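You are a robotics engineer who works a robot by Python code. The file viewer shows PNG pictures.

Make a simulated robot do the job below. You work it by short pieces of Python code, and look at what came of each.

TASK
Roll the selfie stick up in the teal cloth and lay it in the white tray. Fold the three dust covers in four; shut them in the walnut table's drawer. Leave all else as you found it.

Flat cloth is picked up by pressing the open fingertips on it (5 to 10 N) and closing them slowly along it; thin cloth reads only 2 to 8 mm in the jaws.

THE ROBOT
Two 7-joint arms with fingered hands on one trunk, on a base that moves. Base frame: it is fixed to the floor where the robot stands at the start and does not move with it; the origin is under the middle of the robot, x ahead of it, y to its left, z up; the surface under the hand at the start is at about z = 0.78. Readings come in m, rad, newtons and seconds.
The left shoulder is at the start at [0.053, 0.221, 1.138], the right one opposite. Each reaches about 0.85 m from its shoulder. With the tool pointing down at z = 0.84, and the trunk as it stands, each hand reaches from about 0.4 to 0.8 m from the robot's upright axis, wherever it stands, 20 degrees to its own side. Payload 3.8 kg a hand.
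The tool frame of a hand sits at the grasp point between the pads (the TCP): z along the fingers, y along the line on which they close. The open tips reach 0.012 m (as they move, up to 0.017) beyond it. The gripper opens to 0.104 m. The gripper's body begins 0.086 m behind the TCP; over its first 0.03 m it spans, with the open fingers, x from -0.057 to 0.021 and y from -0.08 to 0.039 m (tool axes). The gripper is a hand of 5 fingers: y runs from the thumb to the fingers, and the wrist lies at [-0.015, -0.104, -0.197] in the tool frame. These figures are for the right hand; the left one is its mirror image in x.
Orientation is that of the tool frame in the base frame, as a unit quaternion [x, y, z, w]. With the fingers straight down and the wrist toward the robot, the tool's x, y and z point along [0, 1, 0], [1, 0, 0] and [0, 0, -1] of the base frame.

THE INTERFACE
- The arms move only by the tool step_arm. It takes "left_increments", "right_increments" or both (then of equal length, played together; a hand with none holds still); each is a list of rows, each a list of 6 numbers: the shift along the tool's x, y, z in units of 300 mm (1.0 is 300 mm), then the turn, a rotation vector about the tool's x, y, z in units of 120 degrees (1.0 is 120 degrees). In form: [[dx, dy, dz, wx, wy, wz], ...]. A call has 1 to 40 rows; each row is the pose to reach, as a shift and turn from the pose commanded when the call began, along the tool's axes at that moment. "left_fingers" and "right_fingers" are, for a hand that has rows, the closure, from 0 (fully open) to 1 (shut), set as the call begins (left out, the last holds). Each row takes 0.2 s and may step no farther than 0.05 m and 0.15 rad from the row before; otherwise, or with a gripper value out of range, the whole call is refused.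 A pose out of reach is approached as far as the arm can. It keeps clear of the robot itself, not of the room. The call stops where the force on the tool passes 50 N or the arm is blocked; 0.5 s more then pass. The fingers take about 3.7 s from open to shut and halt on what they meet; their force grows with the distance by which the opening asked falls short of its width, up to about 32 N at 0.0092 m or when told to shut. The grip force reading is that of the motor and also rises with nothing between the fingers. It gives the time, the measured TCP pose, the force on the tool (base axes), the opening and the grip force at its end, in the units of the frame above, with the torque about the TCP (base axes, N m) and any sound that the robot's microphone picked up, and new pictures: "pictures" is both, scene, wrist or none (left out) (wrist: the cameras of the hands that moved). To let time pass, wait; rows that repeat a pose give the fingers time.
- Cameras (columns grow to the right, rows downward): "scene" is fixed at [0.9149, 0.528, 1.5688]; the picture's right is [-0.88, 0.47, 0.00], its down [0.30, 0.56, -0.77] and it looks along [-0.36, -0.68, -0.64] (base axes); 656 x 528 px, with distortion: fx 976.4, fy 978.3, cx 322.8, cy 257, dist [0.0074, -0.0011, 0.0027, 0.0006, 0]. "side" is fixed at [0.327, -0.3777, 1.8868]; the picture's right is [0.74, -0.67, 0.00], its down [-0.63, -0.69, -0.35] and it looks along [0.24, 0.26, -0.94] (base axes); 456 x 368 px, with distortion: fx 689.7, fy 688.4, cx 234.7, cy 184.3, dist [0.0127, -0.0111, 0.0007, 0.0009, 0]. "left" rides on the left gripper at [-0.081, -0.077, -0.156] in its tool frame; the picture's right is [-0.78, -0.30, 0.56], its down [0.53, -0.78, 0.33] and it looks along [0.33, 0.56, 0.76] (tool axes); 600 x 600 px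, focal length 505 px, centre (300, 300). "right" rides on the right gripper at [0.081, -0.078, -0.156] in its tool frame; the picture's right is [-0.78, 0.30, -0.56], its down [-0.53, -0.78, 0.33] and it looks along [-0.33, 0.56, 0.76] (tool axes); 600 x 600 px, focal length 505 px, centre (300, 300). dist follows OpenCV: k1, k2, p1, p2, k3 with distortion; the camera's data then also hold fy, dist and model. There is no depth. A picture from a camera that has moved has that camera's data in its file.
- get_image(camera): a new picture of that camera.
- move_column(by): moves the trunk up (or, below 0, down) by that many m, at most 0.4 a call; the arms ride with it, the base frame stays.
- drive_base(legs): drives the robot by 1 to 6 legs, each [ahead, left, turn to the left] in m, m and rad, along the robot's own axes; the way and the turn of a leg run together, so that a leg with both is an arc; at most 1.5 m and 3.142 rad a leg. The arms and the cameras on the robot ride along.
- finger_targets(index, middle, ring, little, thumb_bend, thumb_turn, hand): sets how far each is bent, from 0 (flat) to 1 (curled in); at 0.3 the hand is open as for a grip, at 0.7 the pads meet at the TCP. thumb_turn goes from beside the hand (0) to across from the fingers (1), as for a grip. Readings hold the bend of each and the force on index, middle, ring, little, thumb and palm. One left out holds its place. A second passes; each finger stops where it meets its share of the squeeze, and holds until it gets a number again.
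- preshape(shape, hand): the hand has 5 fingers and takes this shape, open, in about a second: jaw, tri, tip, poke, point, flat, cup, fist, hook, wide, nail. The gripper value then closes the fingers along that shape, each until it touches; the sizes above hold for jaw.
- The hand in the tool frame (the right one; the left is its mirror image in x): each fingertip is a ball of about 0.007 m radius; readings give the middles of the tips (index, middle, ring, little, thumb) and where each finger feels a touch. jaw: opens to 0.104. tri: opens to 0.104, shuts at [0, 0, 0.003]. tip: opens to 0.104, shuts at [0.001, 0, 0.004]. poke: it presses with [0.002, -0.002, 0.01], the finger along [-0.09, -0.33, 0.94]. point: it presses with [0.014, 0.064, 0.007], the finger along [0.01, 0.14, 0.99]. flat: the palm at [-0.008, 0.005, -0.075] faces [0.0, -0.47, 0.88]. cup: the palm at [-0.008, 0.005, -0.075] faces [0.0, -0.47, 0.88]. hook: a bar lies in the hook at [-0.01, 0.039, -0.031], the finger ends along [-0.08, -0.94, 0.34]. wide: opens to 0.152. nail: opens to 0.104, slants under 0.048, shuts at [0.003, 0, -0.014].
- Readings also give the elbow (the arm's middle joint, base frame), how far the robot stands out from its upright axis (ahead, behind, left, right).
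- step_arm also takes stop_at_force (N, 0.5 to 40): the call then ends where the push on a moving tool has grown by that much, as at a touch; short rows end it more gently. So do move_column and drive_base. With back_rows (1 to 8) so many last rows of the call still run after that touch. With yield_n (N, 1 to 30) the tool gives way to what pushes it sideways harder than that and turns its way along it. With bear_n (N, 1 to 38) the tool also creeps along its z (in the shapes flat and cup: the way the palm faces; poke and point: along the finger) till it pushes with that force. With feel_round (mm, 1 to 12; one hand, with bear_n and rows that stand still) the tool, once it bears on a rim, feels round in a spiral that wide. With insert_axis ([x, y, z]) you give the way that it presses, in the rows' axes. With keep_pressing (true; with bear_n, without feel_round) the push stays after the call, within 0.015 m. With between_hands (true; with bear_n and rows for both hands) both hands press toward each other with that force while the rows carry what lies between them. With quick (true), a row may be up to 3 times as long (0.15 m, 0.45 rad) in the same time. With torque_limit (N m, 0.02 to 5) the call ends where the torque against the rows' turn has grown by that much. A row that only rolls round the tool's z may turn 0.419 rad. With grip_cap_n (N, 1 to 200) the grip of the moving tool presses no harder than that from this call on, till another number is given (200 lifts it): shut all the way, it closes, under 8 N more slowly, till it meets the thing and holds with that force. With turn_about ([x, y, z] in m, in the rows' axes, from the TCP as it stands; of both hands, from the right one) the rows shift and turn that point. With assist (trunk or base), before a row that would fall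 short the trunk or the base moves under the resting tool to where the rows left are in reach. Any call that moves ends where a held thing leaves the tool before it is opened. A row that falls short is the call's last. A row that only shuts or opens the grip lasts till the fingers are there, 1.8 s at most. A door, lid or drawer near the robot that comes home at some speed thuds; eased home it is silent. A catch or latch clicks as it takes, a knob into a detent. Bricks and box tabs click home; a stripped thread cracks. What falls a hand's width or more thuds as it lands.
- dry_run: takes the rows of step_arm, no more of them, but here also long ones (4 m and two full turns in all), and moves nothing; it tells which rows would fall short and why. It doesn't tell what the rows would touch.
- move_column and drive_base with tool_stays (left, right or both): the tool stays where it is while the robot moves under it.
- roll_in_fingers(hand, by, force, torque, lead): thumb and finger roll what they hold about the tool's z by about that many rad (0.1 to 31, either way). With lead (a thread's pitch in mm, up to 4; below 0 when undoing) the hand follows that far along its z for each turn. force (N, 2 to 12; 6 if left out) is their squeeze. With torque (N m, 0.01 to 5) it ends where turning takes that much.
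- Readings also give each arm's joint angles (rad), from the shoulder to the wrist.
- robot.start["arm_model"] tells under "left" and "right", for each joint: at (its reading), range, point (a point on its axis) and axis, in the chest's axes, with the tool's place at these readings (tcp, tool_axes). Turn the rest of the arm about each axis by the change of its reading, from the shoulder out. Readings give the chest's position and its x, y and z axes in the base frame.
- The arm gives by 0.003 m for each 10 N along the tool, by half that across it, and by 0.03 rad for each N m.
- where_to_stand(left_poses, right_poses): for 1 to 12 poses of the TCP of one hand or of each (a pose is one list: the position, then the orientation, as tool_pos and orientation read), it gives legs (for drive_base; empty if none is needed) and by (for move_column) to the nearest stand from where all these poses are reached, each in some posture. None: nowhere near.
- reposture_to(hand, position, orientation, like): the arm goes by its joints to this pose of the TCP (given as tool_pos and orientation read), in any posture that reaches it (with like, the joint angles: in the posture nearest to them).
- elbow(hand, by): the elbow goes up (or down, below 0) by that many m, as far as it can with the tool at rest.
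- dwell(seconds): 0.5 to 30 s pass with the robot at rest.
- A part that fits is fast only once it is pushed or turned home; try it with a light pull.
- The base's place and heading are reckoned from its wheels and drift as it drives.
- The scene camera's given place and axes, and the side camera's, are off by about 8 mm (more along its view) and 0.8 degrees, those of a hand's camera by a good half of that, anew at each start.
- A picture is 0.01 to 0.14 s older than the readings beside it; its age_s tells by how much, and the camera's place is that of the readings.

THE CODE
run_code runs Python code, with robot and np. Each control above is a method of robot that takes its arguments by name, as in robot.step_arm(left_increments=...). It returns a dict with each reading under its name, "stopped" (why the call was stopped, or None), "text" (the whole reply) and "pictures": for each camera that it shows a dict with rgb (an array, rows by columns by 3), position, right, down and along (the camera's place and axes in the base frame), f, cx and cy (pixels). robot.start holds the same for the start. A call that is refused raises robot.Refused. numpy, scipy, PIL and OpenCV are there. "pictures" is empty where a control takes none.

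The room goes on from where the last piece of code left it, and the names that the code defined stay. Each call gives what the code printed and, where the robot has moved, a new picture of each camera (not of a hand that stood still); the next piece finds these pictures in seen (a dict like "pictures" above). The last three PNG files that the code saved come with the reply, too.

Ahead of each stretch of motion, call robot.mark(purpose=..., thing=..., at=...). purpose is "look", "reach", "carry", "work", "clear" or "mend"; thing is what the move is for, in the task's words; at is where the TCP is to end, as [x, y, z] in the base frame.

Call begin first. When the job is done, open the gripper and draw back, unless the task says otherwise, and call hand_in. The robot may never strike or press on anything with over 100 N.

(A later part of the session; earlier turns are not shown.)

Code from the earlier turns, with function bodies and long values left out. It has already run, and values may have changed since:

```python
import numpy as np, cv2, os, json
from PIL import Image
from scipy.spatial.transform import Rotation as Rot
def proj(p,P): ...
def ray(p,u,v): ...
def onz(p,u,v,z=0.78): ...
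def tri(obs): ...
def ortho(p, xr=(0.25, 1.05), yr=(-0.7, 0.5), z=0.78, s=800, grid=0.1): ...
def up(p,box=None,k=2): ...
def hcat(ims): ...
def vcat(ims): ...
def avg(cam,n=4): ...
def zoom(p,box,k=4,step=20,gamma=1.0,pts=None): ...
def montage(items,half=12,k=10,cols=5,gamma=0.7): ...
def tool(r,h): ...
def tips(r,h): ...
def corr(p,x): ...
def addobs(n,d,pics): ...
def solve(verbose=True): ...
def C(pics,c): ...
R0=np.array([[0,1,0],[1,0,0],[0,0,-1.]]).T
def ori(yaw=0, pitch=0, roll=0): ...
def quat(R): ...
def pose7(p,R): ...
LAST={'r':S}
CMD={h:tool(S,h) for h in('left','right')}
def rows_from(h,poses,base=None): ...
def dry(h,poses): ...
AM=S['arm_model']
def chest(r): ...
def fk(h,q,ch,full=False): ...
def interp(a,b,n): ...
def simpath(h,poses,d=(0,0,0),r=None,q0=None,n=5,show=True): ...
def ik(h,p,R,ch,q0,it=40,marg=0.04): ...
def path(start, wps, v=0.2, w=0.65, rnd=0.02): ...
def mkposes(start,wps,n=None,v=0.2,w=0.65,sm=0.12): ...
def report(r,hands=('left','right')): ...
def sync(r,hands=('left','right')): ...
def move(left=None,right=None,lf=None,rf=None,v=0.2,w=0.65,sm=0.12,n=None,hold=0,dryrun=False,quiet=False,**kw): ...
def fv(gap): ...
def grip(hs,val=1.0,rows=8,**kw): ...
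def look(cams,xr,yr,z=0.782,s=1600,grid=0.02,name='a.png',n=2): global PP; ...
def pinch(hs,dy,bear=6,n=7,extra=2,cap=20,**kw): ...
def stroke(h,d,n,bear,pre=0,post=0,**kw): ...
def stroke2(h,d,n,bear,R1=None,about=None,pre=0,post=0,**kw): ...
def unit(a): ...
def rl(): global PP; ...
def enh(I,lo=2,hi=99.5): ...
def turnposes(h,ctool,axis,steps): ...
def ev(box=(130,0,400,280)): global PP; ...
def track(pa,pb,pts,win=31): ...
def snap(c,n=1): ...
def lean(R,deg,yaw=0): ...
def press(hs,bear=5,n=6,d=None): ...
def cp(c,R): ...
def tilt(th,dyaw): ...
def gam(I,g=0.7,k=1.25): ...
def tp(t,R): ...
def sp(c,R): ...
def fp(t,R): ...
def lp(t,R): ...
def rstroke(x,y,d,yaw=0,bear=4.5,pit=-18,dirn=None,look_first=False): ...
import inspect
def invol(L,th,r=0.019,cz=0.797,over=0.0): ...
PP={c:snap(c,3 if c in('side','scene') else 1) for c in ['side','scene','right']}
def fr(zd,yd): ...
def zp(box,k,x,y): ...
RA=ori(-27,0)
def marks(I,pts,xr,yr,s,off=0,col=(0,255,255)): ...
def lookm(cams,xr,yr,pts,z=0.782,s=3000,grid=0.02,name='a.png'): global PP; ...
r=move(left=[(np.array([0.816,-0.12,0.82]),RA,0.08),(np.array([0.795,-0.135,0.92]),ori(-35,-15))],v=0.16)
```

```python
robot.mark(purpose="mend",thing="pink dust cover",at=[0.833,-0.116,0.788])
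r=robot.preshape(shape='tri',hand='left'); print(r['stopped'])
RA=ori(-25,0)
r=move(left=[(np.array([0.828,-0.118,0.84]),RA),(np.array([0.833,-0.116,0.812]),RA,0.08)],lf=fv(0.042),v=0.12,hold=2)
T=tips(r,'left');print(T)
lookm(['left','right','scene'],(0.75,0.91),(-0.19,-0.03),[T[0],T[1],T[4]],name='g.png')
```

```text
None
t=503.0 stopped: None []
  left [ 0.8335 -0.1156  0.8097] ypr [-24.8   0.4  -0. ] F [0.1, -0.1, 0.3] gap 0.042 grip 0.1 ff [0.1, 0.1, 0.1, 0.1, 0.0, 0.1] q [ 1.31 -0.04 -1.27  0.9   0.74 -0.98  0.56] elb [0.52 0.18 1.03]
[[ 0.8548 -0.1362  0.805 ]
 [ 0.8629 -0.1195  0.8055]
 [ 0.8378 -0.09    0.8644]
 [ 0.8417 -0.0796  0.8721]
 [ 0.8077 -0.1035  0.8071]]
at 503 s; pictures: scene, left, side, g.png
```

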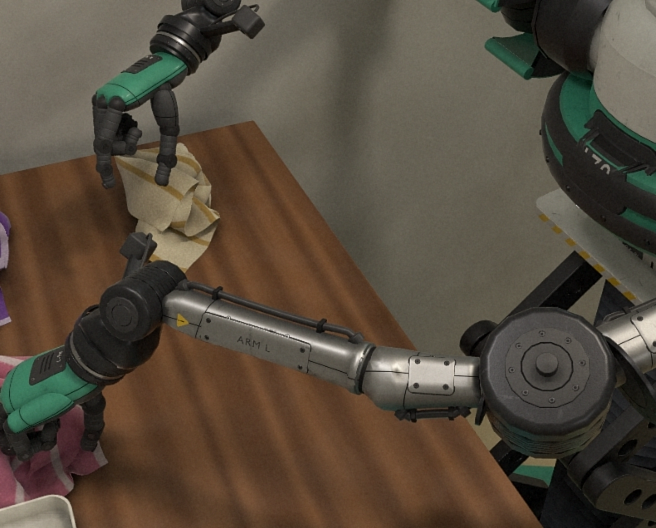

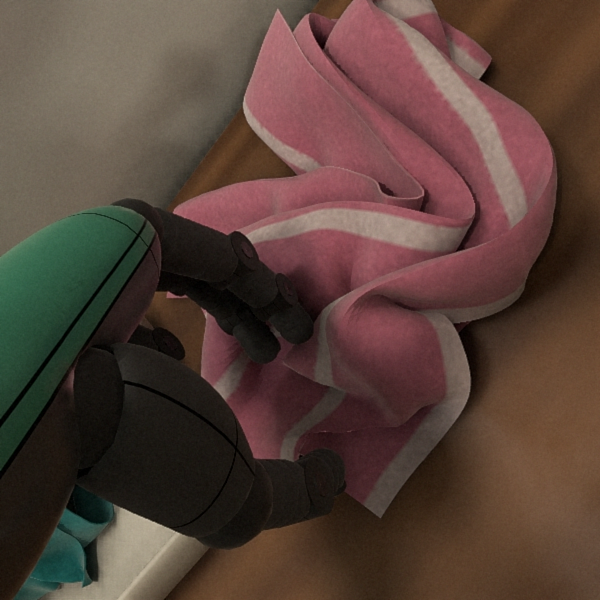

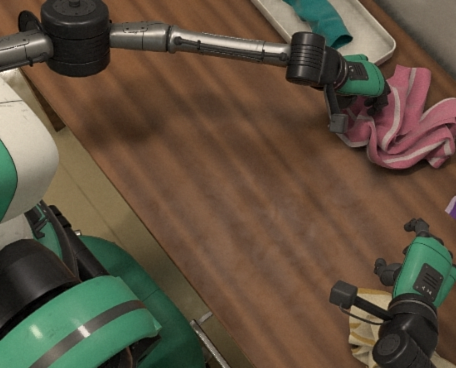

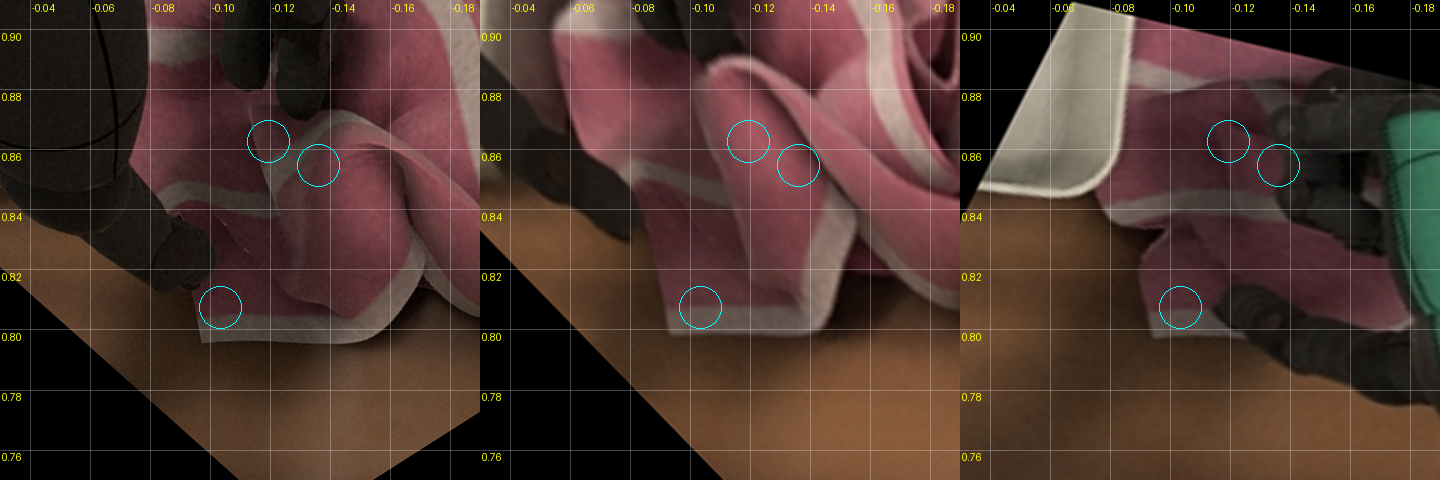

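```python
RA=ori(-12,-2)
r=move(left=[(np.array([0.834,-0.111,0.792]),RA)],v=0.06,quiet=True)
r=press(['left'],bear=7,n=6)
r=pinch(['left'],0.003,bear=7,n=9,extra=2,cap=20)
hcat([Image.fromarray(snap('left')['rgb']),Image.fromarray(snap('right')['rgb'])]).save('h.png')
p=CMD['left'][0]
robot.mark(purpose="carry",thing="pink dust cover",at=[0.70,-0.06,1.15])
r=move(left=[(p+np.array([-0.005,-0.005,0.04]),ori(-16,-5))],v=0.08)
print(tips(r,'left'))
```

```text
t=505.8 stopped: None []
  left [ 0.8347 -0.1111  0.7882] ypr [-12.1  -1.7   0.1] F [0.9, -0.4, 7.7] gap 0.0412 grip 0.0 ff [0.0, 0.0, 0.0, 0.1, 1.7, 0.1] q [ 1.35 -0.05 -1.46  0.9   0.66 -0.98  0.94] elb [0.52 0.18 1.03]
t=510.0 stopped: None []
  left [ 0.8367 -0.1112  0.7885] ypr [-12.1  -1.9   0.2] F [-1.2, 0.6, 6.5] gap 0.0 grip 19.6 ff [0.1, 0.0, 0.1, 0.1, 0.0, 0.0] q [ 1.35 -0.06 -1.45  0.88  0.66 -0.98  0.94] elb [0.52 0.17 1.04]
['left_fingertips: [[-0.0101, 0.0016, 0.0041], [0.0076, -0.0005, 0.0041], [0.0251, -0.0039, -0.0668], [0.0367, -0.0059, -0.07], [0.0006, -0.0123, 0.0036]]', 'right_fingertips: [[-0.0006, 0.0323, 0.0042], [-0.0093, -0.0033, -0.0474], [-0.0254, -0.007, -0.0563], [-0.0367, -0.0089, -0.0622], [0.0002, -0.033, 0.0029]]']
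t=511.3 stopped: None []
  left [ 0.8333 -0.1159  0.8251] ypr [-15.8  -4.8  -0.1] F [0.1, -0.1, 0.2] gap 0.0 grip 20.4 ff [0.0, 0.0, 0.0, 0.0, 0.1, 0.0] q [ 1.38  0.02 -1.43  1.05  0.64 -1.    0.93] elb [0.53 0.2  1.04]
[[ 0.8322 -0.126   0.8212]
 [ 0.8352 -0.1085  0.821 ]
 [ 0.831  -0.0891  0.8913]
 [ 0.832  -0.0773  0.8943]
 [ 0.822  -0.1121  0.8205]]
at 511 s; pictures: scene, left, side, h.png
```

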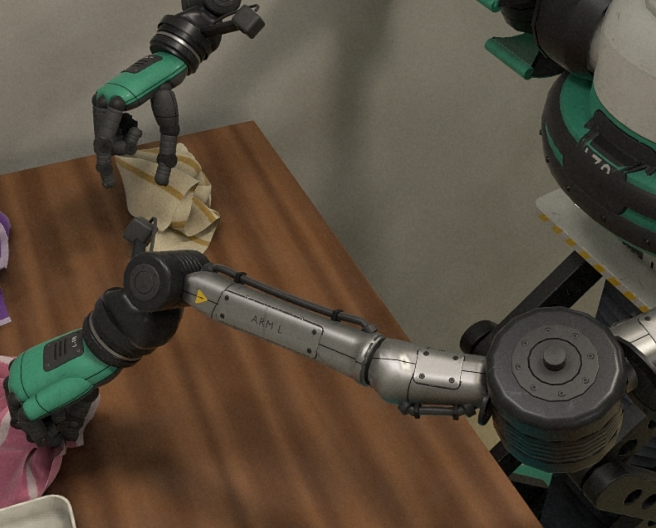

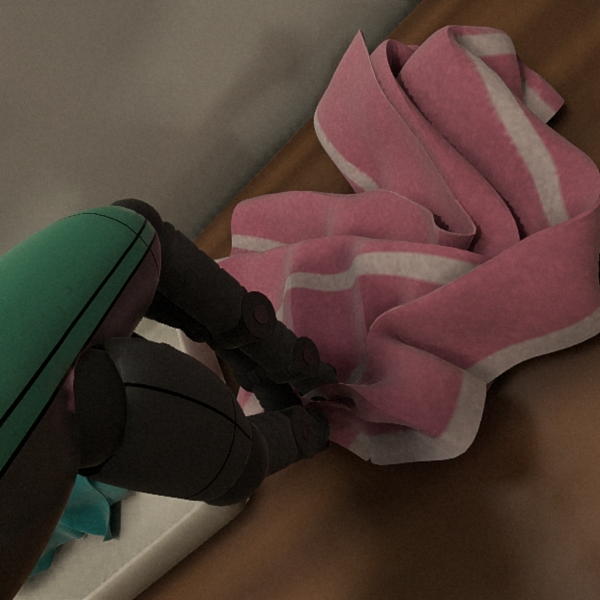

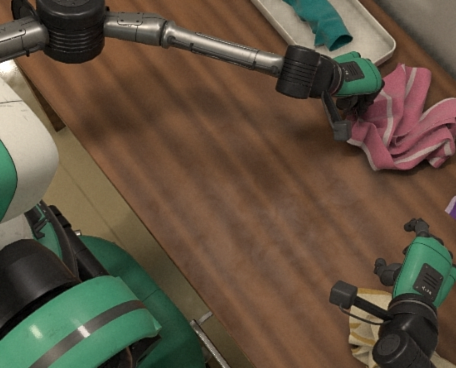

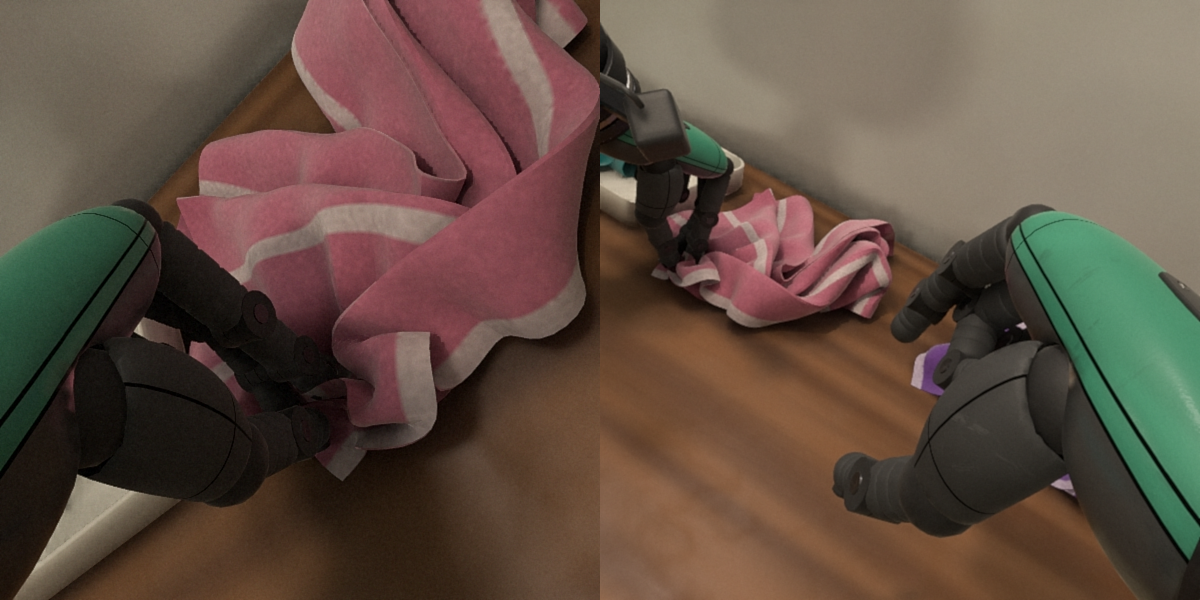

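```python
W=[(np.array([0.80,-0.135,0.95]),ori(-30,-20)),(np.array([0.73,-0.10,1.10]),ori(-40,-38)),(np.array([0.71,-0.06,1.17]),ori(-42,-45))]
r=move(left=W,dryrun=True)
if 'every row is in reach' in r['text']:
    r=move(left=W,v=0.2,hold=2)
    Image.fromarray(snap('right')['rgb']).save('g.png')
```

```text
12 rows; every row is in reach
left 
t=514.3 stopped: None []
  left [ 0.7118 -0.0601  1.1665] ypr [-41.7 -44.8  -0.1] F [0.3, 0.1, -0.2] gap 0.0 grip 19.5 ff [0.0, 0.0, 0.1, 0.1, 0.0, 0.1] q [ 1.57  0.72 -1.12  2.14  0.66 -0.84  0.93] elb [0.49 0.39 1.12]
at 515 s; pictures: scene, left, side, g.png
```

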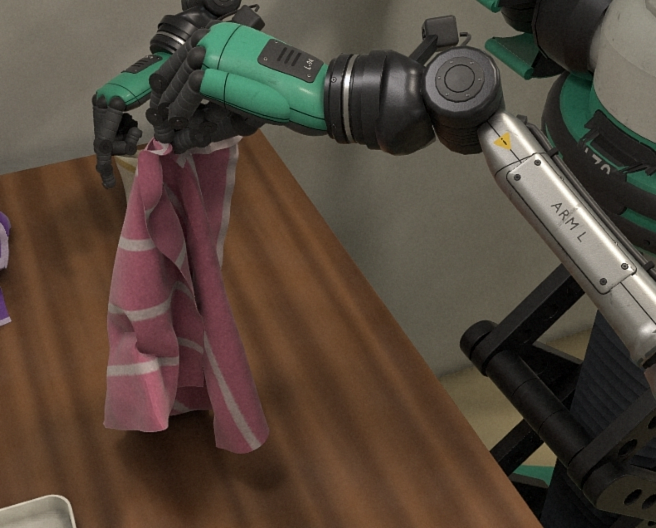

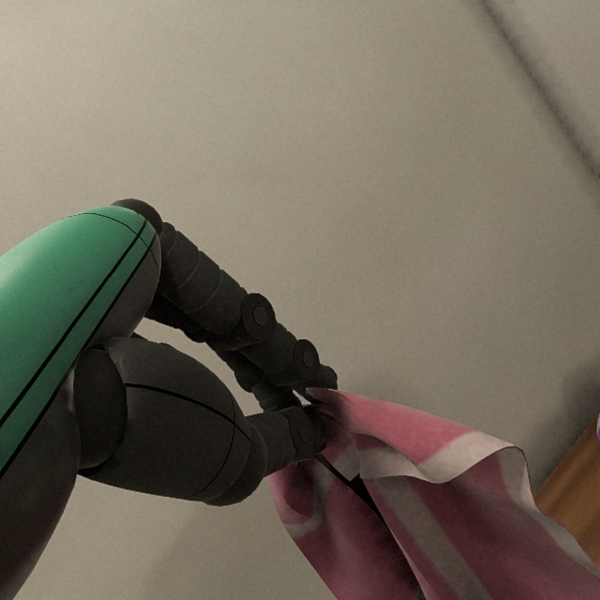

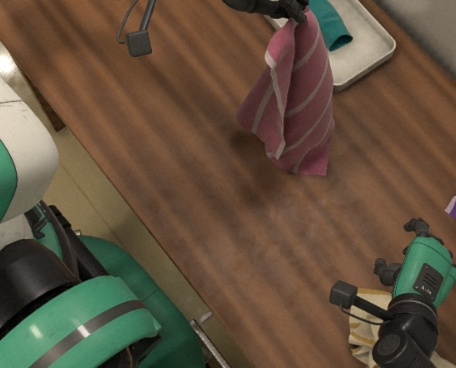

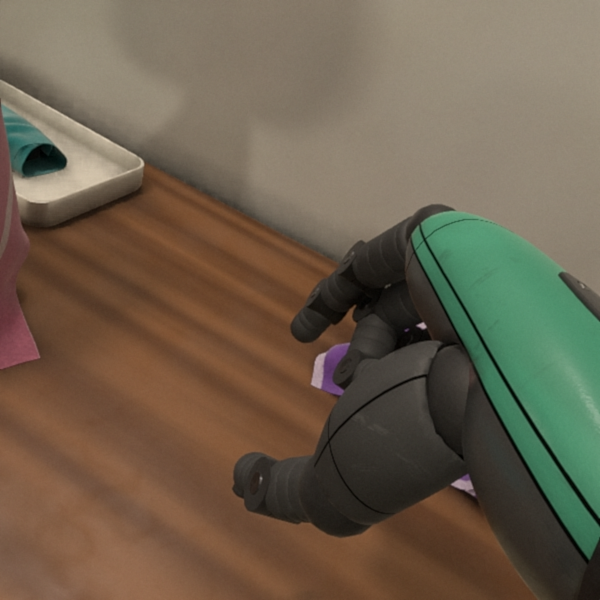

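```python
PP={c:snap(c,4 if c in('side','scene') else 1) for c in ['side','scene','right','left']}
hcat([zoom(PP['scene'],(80,120,300,470),k=3,step=20,gamma=0.75),zoom(PP['side'],(220,0,360,190),k=5.5,step=20,gamma=0.75)]).save('g.png')
```

```text
at 518 s; pictures: g.png
```

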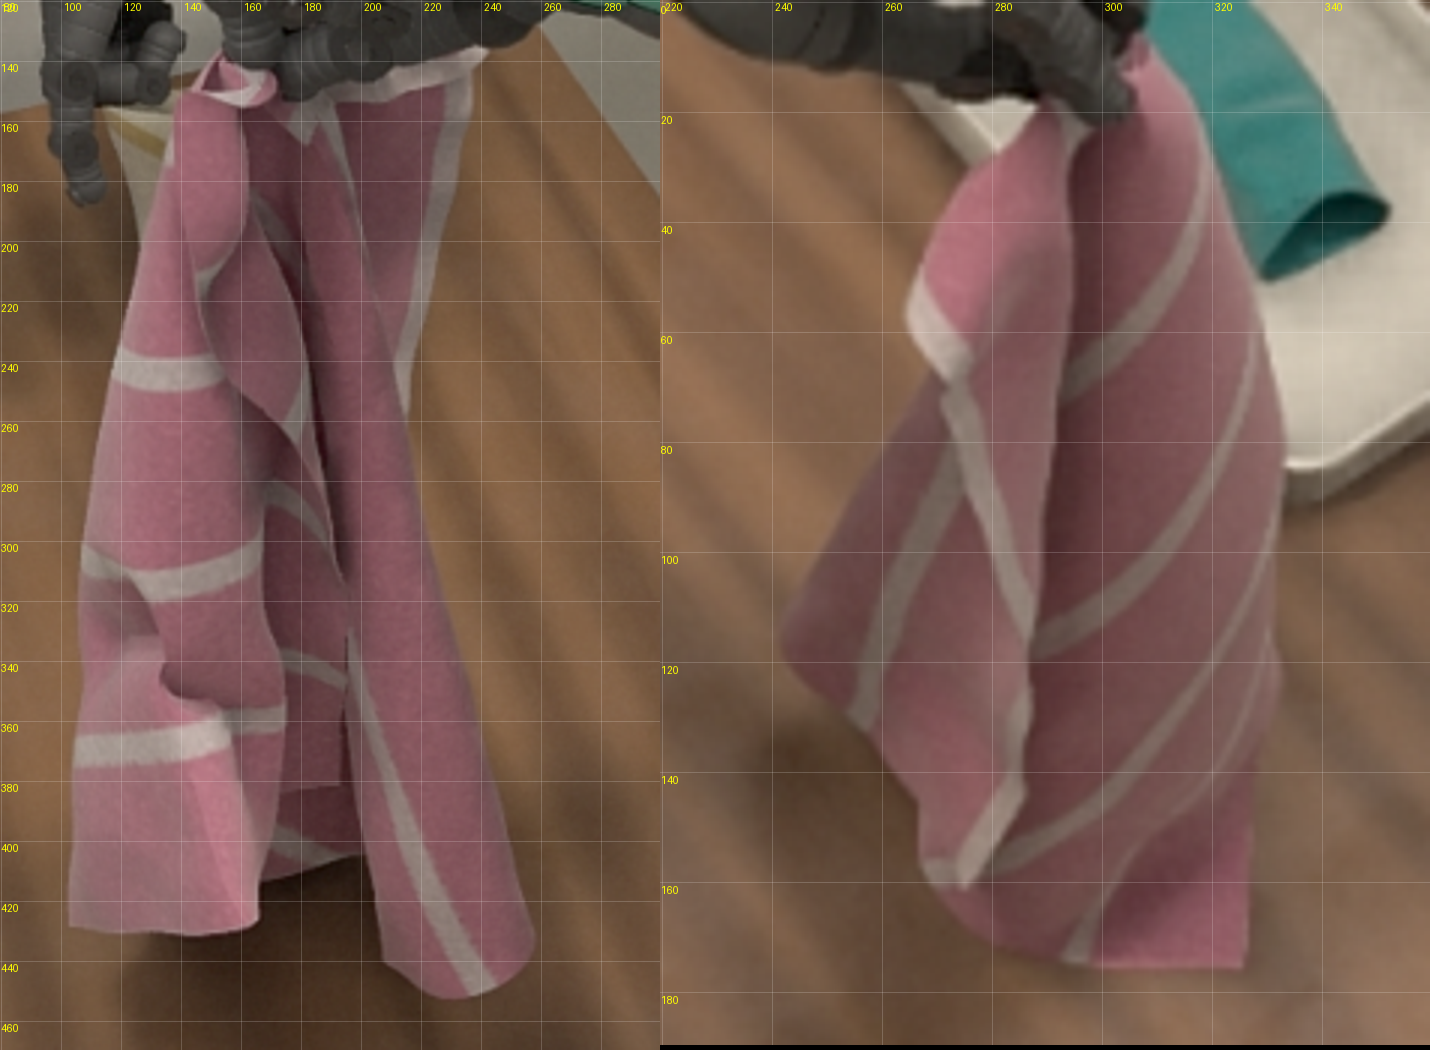

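```python
S,C_,Rc,Lc=PP['side'],PP['scene'],PP['right'],PP['left']
print('C',tri([(S,325.5,175),(Rc,40,358)]), onz(S,325.5,175,0.781))
print('bend',tri([(S,276,63),(C_,241,138)]),tri([(S,265,57),(C_,241,138)]))
print('near lobe',tri([(S,241,117),(C_,235,450)]),tri([(S,256,131),(C_,240,449)]))
for z in (0.80,0.83,0.86,0.89,0.92): 
    P=onz(S,274,161,z); print(z,P.round(3),proj(C_,P).round(0),proj(Rc,P).round(0),proj(Lc,P).round(0))
for z in (0.80,0.83,0.86,0.89,0.92): 
    P=onz(C_,103,428,z); print('B?',z,P.round(3),proj(S,P).round(0),proj(Rc,P).round(0))
```

```text
C (array([ 0.7281, -0.1627,  0.7914]), [1.2643703344464992, 3.4642384666236983]) [ 0.7302 -0.1595  0.781 ]
bend (array([ 0.6542, -0.0787,  1.13  ]), [4.942364595158052, 7.655413553228654]) (array([ 0.6529, -0.0676,  1.1348]), [0.4132656837164148, 0.6752512666094209])
near lobe (array([ 0.6865, -0.0059,  0.8353]), [5.913467239599843, 10.630351596510756]) (array([ 0.685 , -0.029 ,  0.8123]), [1.1193048940678771, 1.991040421677373])
0.8 [ 0.676 -0.087  0.8  ] [223. 412.] [-135.  344.] [ 893. 1013.]
0.83 [ 0.666 -0.095  0.83 ] [228. 384.] [-153.  323.] [902. 976.]
0.86 [ 0.657 -0.103  0.86 ] [232. 354.] [-175.  298.] [911. 934.]
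0.89 [ 0.647 -0.112  0.89 ] [237. 324.] [-203.  267.] [921. 888.]
0.92 [ 0.637 -0.12   0.92 ] [242. 294.] [-238.  227.] [932. 837.]
B? 0.8 [ 0.791 -0.122  0.8  ] [337. 134.] [ 54. 279.]
B? 0.83 [ 0.795 -0.096  0.83 ] [331. 115.] [ 29. 230.]
B? 0.86 [ 0.8   -0.071  0.86 ] [324.  94.] [  3. 178.]
B? 0.89 [ 0.804 -0.045  0.89 ] [317.  73.] [-25. 123.]
B? 0.92 [ 0.808 -0.019  0.92 ] [310.  52.] [-55.  63.]
at 518 s; pictures: none, as the robot has not moved
```

```python
RD=fr((0.30,0.80,-0.52),(0.95,-0.3,0))
print(Rot.from_matrix(RD@R0.T).as_euler('ZYX',degrees=True))
D0=np.array([0.66,-0.10,0.85])
pre=D0-RD[:,2]*0.07
r=move(right=[(pre,RD),(D0+RD[:,2]*0.02,RD)],dryrun=True)
simpath('right',[(pre,RD),(D0+RD[:,2]*0.02,RD),(np.array([0.70,-0.2,1.0]),ori(30,-30)),(np.array([0.70,-0.18,1.12]),ori(20,-40))])
cam=pre+RD@np.array([0.081,-0.078,-0.156]); print(pre,cam)
```

```text
[-19.7362  -1.3467  58.6651]
11 rows; every row is in reach
right 
   right [ 0.639 -0.156  0.886] err 0.000 0.00 (max 0.000 0.00) q [-0.66  1.9   0.11  2.37  2.46  0.56  0.22] elbow [ 0.34 -0.5   1.18] wrist [ 0.48 -0.29  0.97]
   right [ 0.666 -0.084  0.84 ] err 0.000 0.00 (max 0.000 0.00) q [-1.07  2.4   0.4   2.21  2.56  0.91  0.45] elbow [ 0.47 -0.41  1.19] wrist [ 0.51 -0.21  0.93]
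   right [ 0.7 -0.2  1. ] err 0.000 0.00 (max 0.000 0.00) q [-0.08  2.33 -0.08  2.3   2.29  0.33 -0.25] elbow [ 0.32 -0.44  1.33] wrist [ 0.54 -0.31  1.12]
   right [ 0.7  -0.18  1.12] err 0.000 0.00 (max 0.000 0.00) q [ 0.22  2.53 -0.03  2.43  2.82  0.43 -0.38] elbow [ 0.26 -0.39  1.38] wrist [ 0.51 -0.26  1.2 ]
[ 0.639  -0.156   0.8864] [ 0.5315 -0.2142  1.0348]
at 518 s; pictures: scene, side
```

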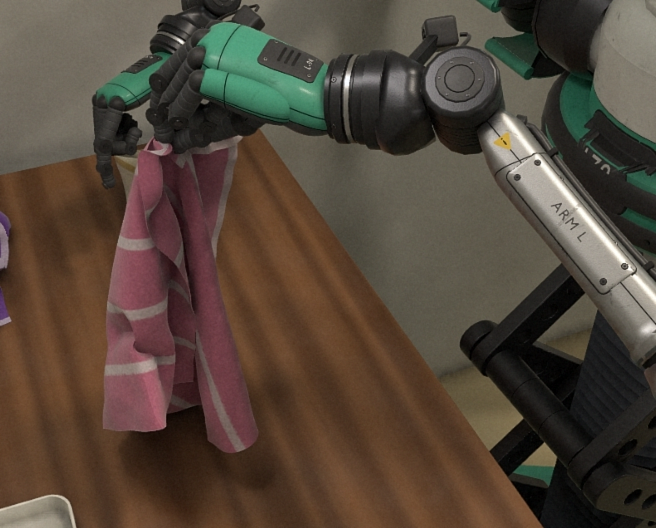

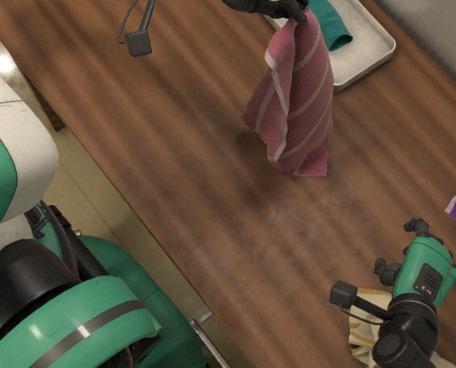

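```python
print(np.round(AM['right']['range'],2).tolist()); print(np.round(AM['left']['range'],2).tolist())
rng=np.random.default_rng(0)
def family(h,p,R,d=(0,0,0),n=60,show=6):
    cp,cR=chest(LAST['r']); ch=(cp+np.array(d),cR); rg=np.array(AM[h]['range']); out=[]
    for i in range(n):
        q0=rg[:,0]+(rg[:,1]-rg[:,0])*rng.uniform(0.15,0.85,7); q0[3]=rng.uniform(1,2.3)
        q,e,a,pts=ik(h,np.array(p,float),R,ch,q0,it=80)
        if e<0.002 and a<0.02: out.append((pts[3][2],q,pts[3],np.min(np.minimum(q-rg[:,0],rg[:,1]-q))))
    out.sort(key=lambda t:t[0])
    for o in out[::max(1,len(out)//show)]: print('  q',o[1].round(2),'elbow',o[2].round(2),'marg %.2f'%o[3])
    return out
o=family('right',D0,RD,show=12)
```

```text
[[-1.15, 2.97], [-0.4, 2.57], [-2.57, 2.57], [0.03, 2.51], [-2.86, 2.86], [-2.01, 2.01], [-3.0, 3.0]]
[[-1.15, 2.97], [-0.4, 2.57], [-2.57, 2.57], [0.03, 2.51], [-2.86, 2.86], [-2.01, 2.01], [-3.0, 3.0]]
  q [-0.18 -0.01  0.03  2.25  0.62 -0.92  0.56] elbow [ 0.18 -0.22  0.85] marg 0.26
  q [-0.16 -0.21  0.1   2.25  0.61 -1.03  0.39] elbow [ 0.19 -0.16  0.86] marg 0.20
  q [-0.14 -0.36  0.16  2.25  0.59 -1.11  0.25] elbow [ 0.2  -0.12  0.87] marg 0.04
  q [-0.15  0.46 -0.15  2.25  0.53 -0.68  1.07] elbow [ 0.2  -0.35  0.88] marg 0.26
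  q [-0.05  0.79 -0.33  2.25 -2.82  0.55 -1.59] elbow [ 0.23 -0.42  0.92] marg 0.04
  q [-0.05  0.79 -0.33  2.25 -2.82  0.55 -1.59] elbow [ 0.23 -0.42  0.92] marg 0.04
  q [-0.05  0.79 -0.33  2.25 -2.82  0.55 -1.59] elbow [ 0.23 -0.42  0.92] marg 0.04
  q [ 0.11  1.   -0.54  2.25  0.09 -0.51  1.96] elbow [ 0.27 -0.46  0.97] marg 0.26
  q [ 0.31  1.13 -0.77  2.25 -0.08 -0.51  2.25] elbow [ 0.29 -0.48  1.  ] marg 0.26
  q [ 0.9   1.25 -1.41  2.25  2.82  0.55 -0.45] elbow [ 0.33 -0.49  1.05] marg 0.04
  q [ 1.24  1.24 -1.78  2.25  2.74  0.59 -0.28] elbow [ 0.35 -0.49  1.08] marg 0.12
  q [ 1.92  1.05 -2.53  2.24 -0.59 -0.73 -2.96] elbow [ 0.41 -0.47  1.15] marg 0.04
  q [-1.11  2.18  0.49  2.25 -0.59 -0.78 -2.87] elbow [ 0.43 -0.45  1.17] marg 0.04
at 518 s; pictures: none, as the robot has not moved
```

```python
def jpath(h,q1,n=8,d=(0,0,0)):
    r=LAST['r']; cp,cR=chest(r); ch=(cp+np.array(d),cR); q0=np.array(r[h+'_joint angles'])
    for t in np.linspace(0,1,n):
        p,R,pts,_=fk(h,q0+(q1-q0)*t,ch,True); print('  t%.2f'%t,p.round(3),'z',R[:,2].round(2),'elb',pts[3].round(2),'wr',pts[5].round(2))
pre=np.array([0.645,-0.175,0.895])
q1,e,a,pts=ik('right',pre,RD,chest(LAST['r']),[-0.1,0.6,-0.25,2.3,0.5,-0.6,1.2],it=80); print(q1,e,a,pts[3])
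jpath('right',q1)
print(pose7 if 'pose7' in globals() else None); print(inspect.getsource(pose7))
```

```text
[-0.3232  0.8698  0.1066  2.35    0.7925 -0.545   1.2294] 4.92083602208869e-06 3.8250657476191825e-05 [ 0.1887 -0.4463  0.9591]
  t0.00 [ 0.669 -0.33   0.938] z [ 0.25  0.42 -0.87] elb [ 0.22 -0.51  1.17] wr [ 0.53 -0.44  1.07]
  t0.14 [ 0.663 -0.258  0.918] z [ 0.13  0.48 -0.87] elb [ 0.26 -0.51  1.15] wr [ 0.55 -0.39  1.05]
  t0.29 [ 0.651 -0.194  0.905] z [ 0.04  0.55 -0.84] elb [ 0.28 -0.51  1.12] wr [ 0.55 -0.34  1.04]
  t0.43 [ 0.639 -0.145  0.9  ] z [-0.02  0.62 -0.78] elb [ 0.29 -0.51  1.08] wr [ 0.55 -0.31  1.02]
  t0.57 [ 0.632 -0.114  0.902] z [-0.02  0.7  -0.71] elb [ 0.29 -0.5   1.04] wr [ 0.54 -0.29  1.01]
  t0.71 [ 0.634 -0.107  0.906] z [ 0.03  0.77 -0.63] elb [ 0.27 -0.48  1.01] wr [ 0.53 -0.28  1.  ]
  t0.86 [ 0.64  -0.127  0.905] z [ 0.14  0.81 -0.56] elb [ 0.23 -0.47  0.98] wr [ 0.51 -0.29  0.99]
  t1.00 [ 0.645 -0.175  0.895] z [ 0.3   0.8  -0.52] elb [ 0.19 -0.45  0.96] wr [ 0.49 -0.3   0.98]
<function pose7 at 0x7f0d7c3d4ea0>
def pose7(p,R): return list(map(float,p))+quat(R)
at 518 s; pictures: none, as the robot has not moved
```

```python
pre=np.array([0.655,-0.235,0.915])
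q1,e,a,pts=ik('right',pre,RD,chest(LAST['r']),[-0.1,0.7,-0.25,2.3,0.6,-0.6,1.1],it=80); print(q1,e,a,pts[3])
jpath('right',q1,n=5)
robot.mark(purpose="reach",thing="pink dust cover",at=[0.665,-0.09,0.85])
r=robot.preshape(shape='tri',hand='right'); print(r['stopped'])
r=robot.reposture_to(hand='right',position=list(map(float,pre)),orientation=quat(RD),like=list(map(float,q1))); LAST['r']=r; sync(r,['right']); report(r)
CMD['right']=(pre,RD)
```

```text
[-0.4837  1.028   0.3613  2.2736  1.1774 -0.4499  1.0341] 6.472949471656322e-05 0.0004364173563716411 [ 0.1855 -0.4766  1.0073]
  t0.00 [ 0.669 -0.33   0.938] z [ 0.25  0.42 -0.87] elb [ 0.22 -0.51  1.17] wr [ 0.53 -0.44  1.07]
  t0.25 [ 0.666 -0.227  0.923] z [ 0.1   0.54 -0.84] elb [ 0.27 -0.51  1.14] wr [ 0.55 -0.37  1.05]
  t0.50 [ 0.656 -0.161  0.923] z [ 0.03  0.68 -0.73] elb [ 0.28 -0.51  1.08] wr [ 0.55 -0.33  1.03]
  t0.75 [ 0.656 -0.16   0.927] z [ 0.1   0.8  -0.59] elb [ 0.25 -0.5   1.03] wr [ 0.53 -0.32  1.02]
  t1.00 [ 0.655 -0.235  0.915] z [ 0.3   0.8  -0.52] elb [ 0.19 -0.48  1.01] wr [ 0.5  -0.36  1.  ]
None
t=522.4 stopped: None []
  left [ 0.7117 -0.0601  1.1663] ypr [-41.7 -44.8  -0.1] F [0.0, -0.1, -0.1] gap 0.0 grip 20.1 ff [0.1, 0.0, 0.0, 0.0, 0.0, 0.0] q [ 1.57  0.72 -1.12  2.14  0.66 -0.84  0.93] elb [0.49 0.39 1.12]
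  right [ 0.6552 -0.235   0.9148] ypr [-19.9  -1.4  58.8] F [1.0, -0.5, -1.9] gap 0.1015 grip 0.1 ff [0.0, 0.0, 0.0, 0.1, 0.1, 0.1] q [-0.49  1.03  0.36  2.27  1.17 -0.44  1.04] elb [ 0.19 -0.48  1.01]
at 522 s; pictures: scene, right, side
```

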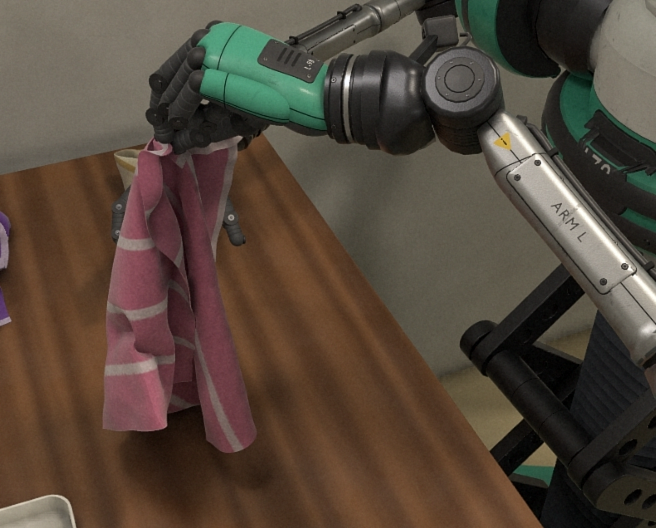

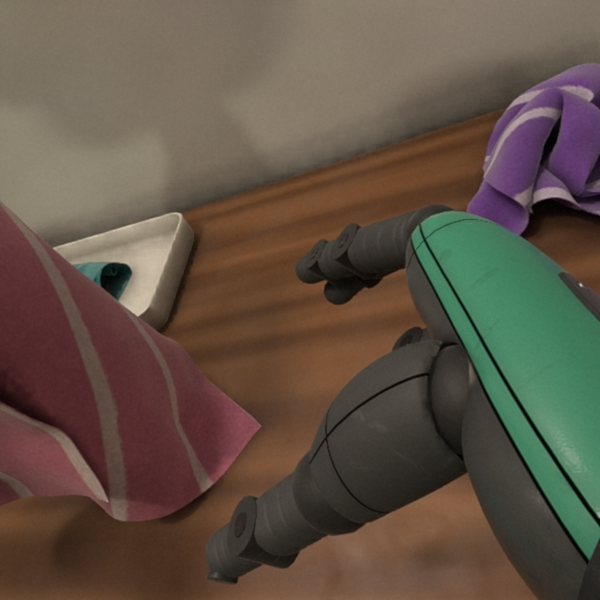

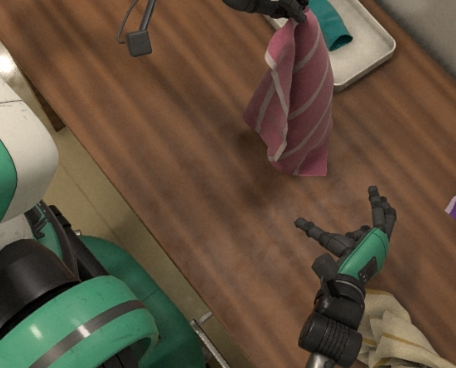

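```python
PP={c:snap(c,4 if c in('side','scene') else 1) for c in ['side','scene','right']}
S,C_,Rc=PP['side'],PP['scene'],PP['right']
hcat([zoom(Rc,(0,360,200,540),k=4,step=20,gamma=0.7),zoom(S,(235,90,335,185),k=7.5,step=10,gamma=0.7)]).save('g.png')
```

```text
at 522 s; pictures: g.png
```

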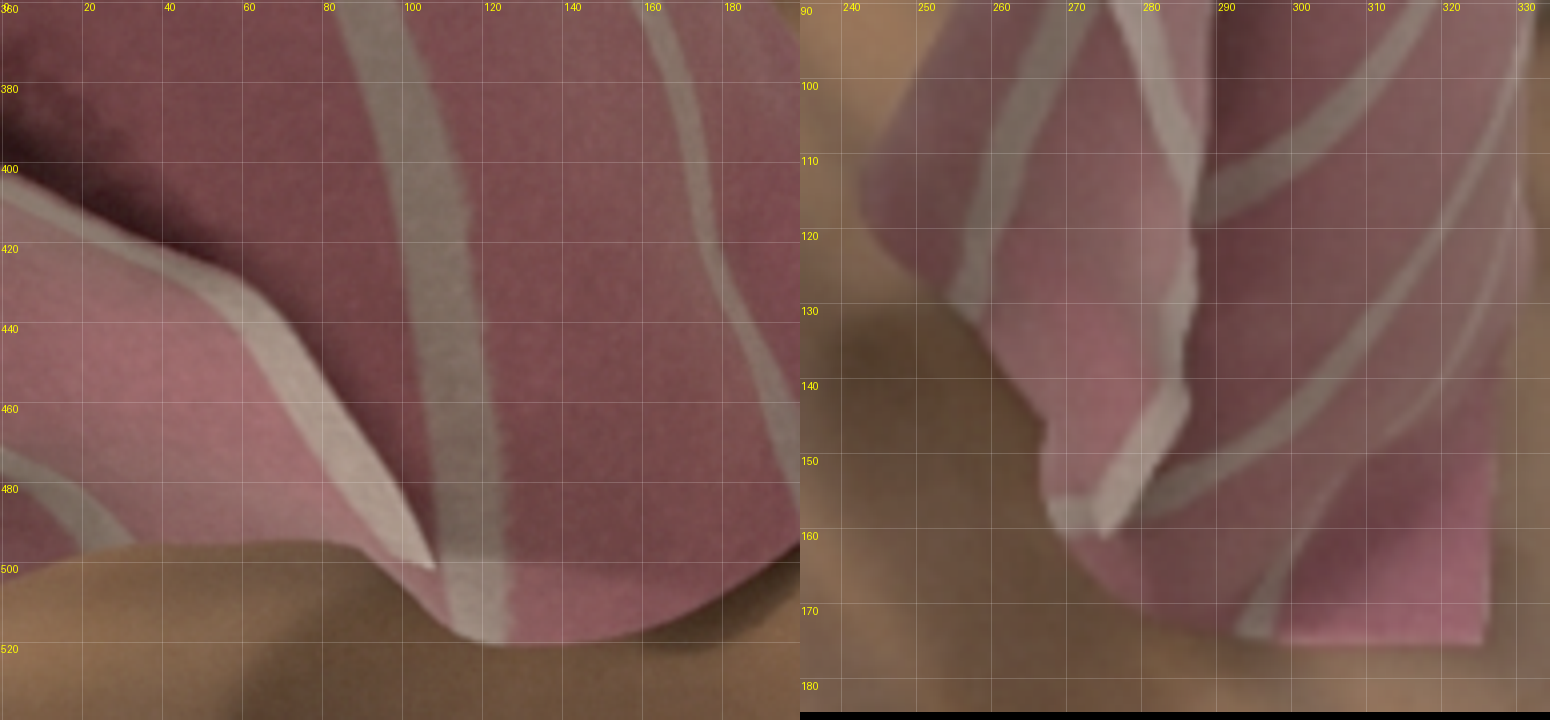

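```python
pt={}
for nm,(a,b) in dict(D=((108,501.5),(275.3,161.2)),kneeAD=((68,436),(286.5,143)),s1end=((26,495),(256.5,131.5)),s3end=((119,520),(270,161)),s4end=((205,490),(295,174)),C=((262,426),(325.5,175))).items():
    pt[nm],e=tri([(Rc,*a),(S,*b)]); print(nm,pt[nm].round(4),np.round(e,1))
u1=pt['kneeAD']-pt['D'];u2=pt['s1end']-pt['D'];print(np.linalg.norm(u1),np.linalg.norm(u2));u1/=np.linalg.norm(u1);u2/=np.linalg.norm(u2)
nD=np.cross(u1,u2);nD/=np.linalg.norm(nD);print(u1,u2,np.degrees(np.arccos(u1@u2)),nD)
```

```text
D [ 0.6611 -0.103   0.8517] [1.1 0.3]
kneeAD [ 0.6812 -0.1021  0.8907] [1.4 0.4]
s1end [ 0.6728 -0.0452  0.8554] [1.3 0.4]
s3end [ 0.6634 -0.0895  0.8242] [0.3 0.1]
s4end [ 0.6876 -0.1266  0.7945] [1.  0.3]
C [ 0.7279 -0.1611  0.7881] [0.6 0.3]
0.04392773163362059 0.05904904030171319
[0.4584 0.0209 0.8885] [0.1989 0.978  0.0622] 80.39067303033168 [-0.88    0.1503  0.4505]
at 522 s; pictures: none, as the robot has not moved
```

```python
zd=u2*np.cos(np.radians(15))-u1*np.sin(np.radians(15))
yd=-nD*0.9+np.array([0.1,-0.02,0.05])
RD=fr(zd,yd); print(RD.round(2),Rot.from_matrix(RD@R0.T).as_euler('ZYX',degrees=True))
G=pt['D']+0.022*u1+0.020*u2
pre=G-0.05*RD[:,2]-0.005*RD[:,1]
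W=[(pre-0.03*RD[:,2]-0.01*RD[:,1],RD),(pre,RD,0.08)]
r=move(right=W+[(G,RD)],dryrun=True)
if 'every row is in reach' in r['text']:
    r=move(right=W,rf=fv(0.034),v=0.12,hold=3)
    print(G,tips(r,'right'))
    PP={c:snap(c,3 if c in('side','scene') else 1) for c in ['side','scene','right']}
    hcat([zoom(PP['right'],(60,250,400,590),k=2.3,step=20,gamma=0.7,pts=[proj(PP['right'],x) for x in (pt['D'],G,pt['kneeAD'])]),zoom(PP['side'],(235,100,345,205),k=7,step=10,gamma=0.7,pts=[proj(PP['side'],x) for x in (pt['D'],G,pt['kneeAD'])])]).save('g.png')
```

```text
[[ 0.39  0.92  0.08]
 [ 0.13 -0.14  0.98]
 [ 0.91 -0.37 -0.18]] [-8.5835 21.6727 78.992 ]
10 rows; every row is in reach
right 
t=524.6 stopped: None []
  right [ 0.6668 -0.1316  0.8827] ypr [-8.6 21.5 78.8] F [1.3, -0.3, -2.4] gap 0.0342 grip 0.2 ff [0.0, 0.0, 0.0, 0.0, 0.0, 0.1] q [ 0.03  0.97 -0.24  2.06  1.56 -0.48  1.02] elb [ 0.26 -0.46  0.97]
[ 0.6751 -0.083   0.8725] [[ 0.6928 -0.1292  0.8813]
 [ 0.6859 -0.132   0.8648]
 [ 0.6465 -0.1885  0.8728]
 [ 0.6404 -0.1954  0.8639]
 [ 0.6443 -0.1254  0.8913]]
at 525 s; pictures: scene, right, side, g.png
```

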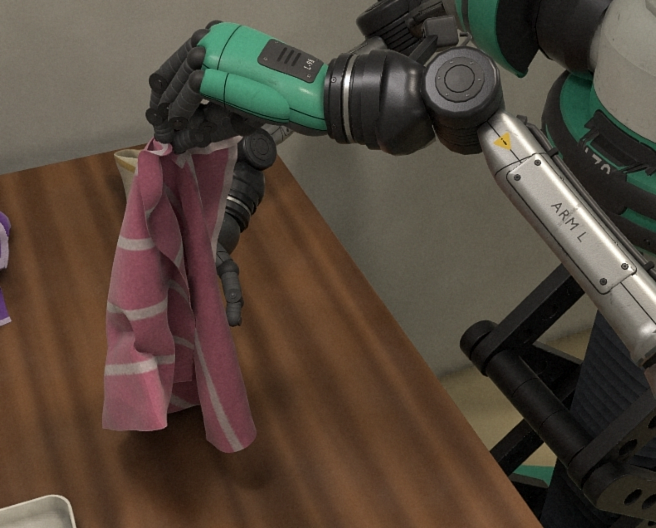

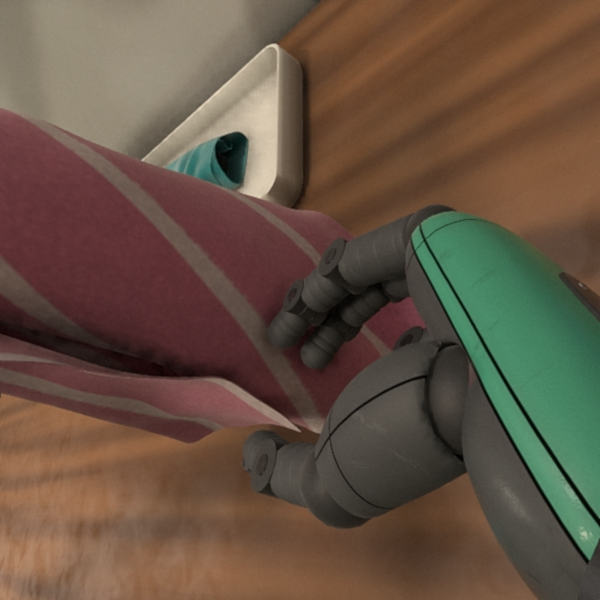

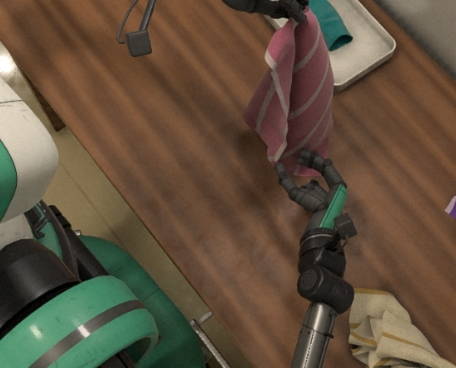

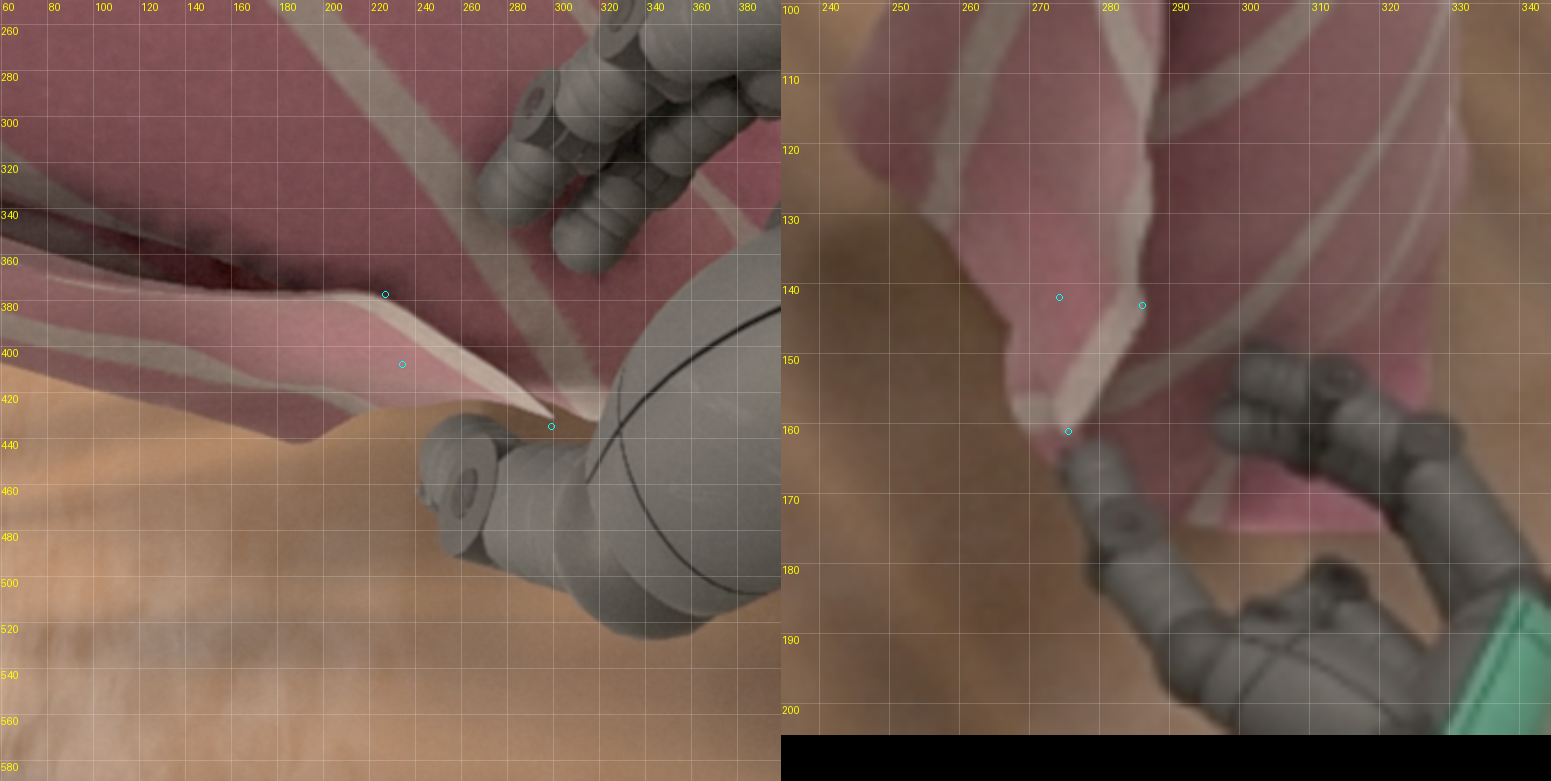

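```python
r=move(right=[(G-0.004*RD[:,1]-0.002*RD[:,2],RD)],v=0.07,quiet=True)
im1=Image.fromarray(snap('right')['rgb'])
r=grip(['right'],1.0,rows=6,grip_cap_n=20)
print(tips(r,'right'))
hcat([gam(im1),gam(Image.fromarray(snap('right')['rgb']))]).save('g.png')
```

```text
t=529.9 stopped: None []
  right [ 0.6719 -0.0846  0.8737] ypr [-8.6 21.6 78.9] F [1.4, -0.1, -2.0] gap 0.0 grip 20.1 ff [0.1, 0.1, 0.0, 0.0, 0.0, 0.1] q [ 0.15  0.87 -0.39  2.06  1.28 -0.47  1.23] elb [ 0.27 -0.44  0.94]
[[ 0.6755 -0.0799  0.8831]
 [ 0.6703 -0.0815  0.864 ]
 [ 0.6527 -0.1511  0.8639]
 [ 0.6477 -0.1578  0.8547]
 [ 0.6691 -0.0808  0.8741]]
at 530 s; pictures: scene, right, side, g.png
```

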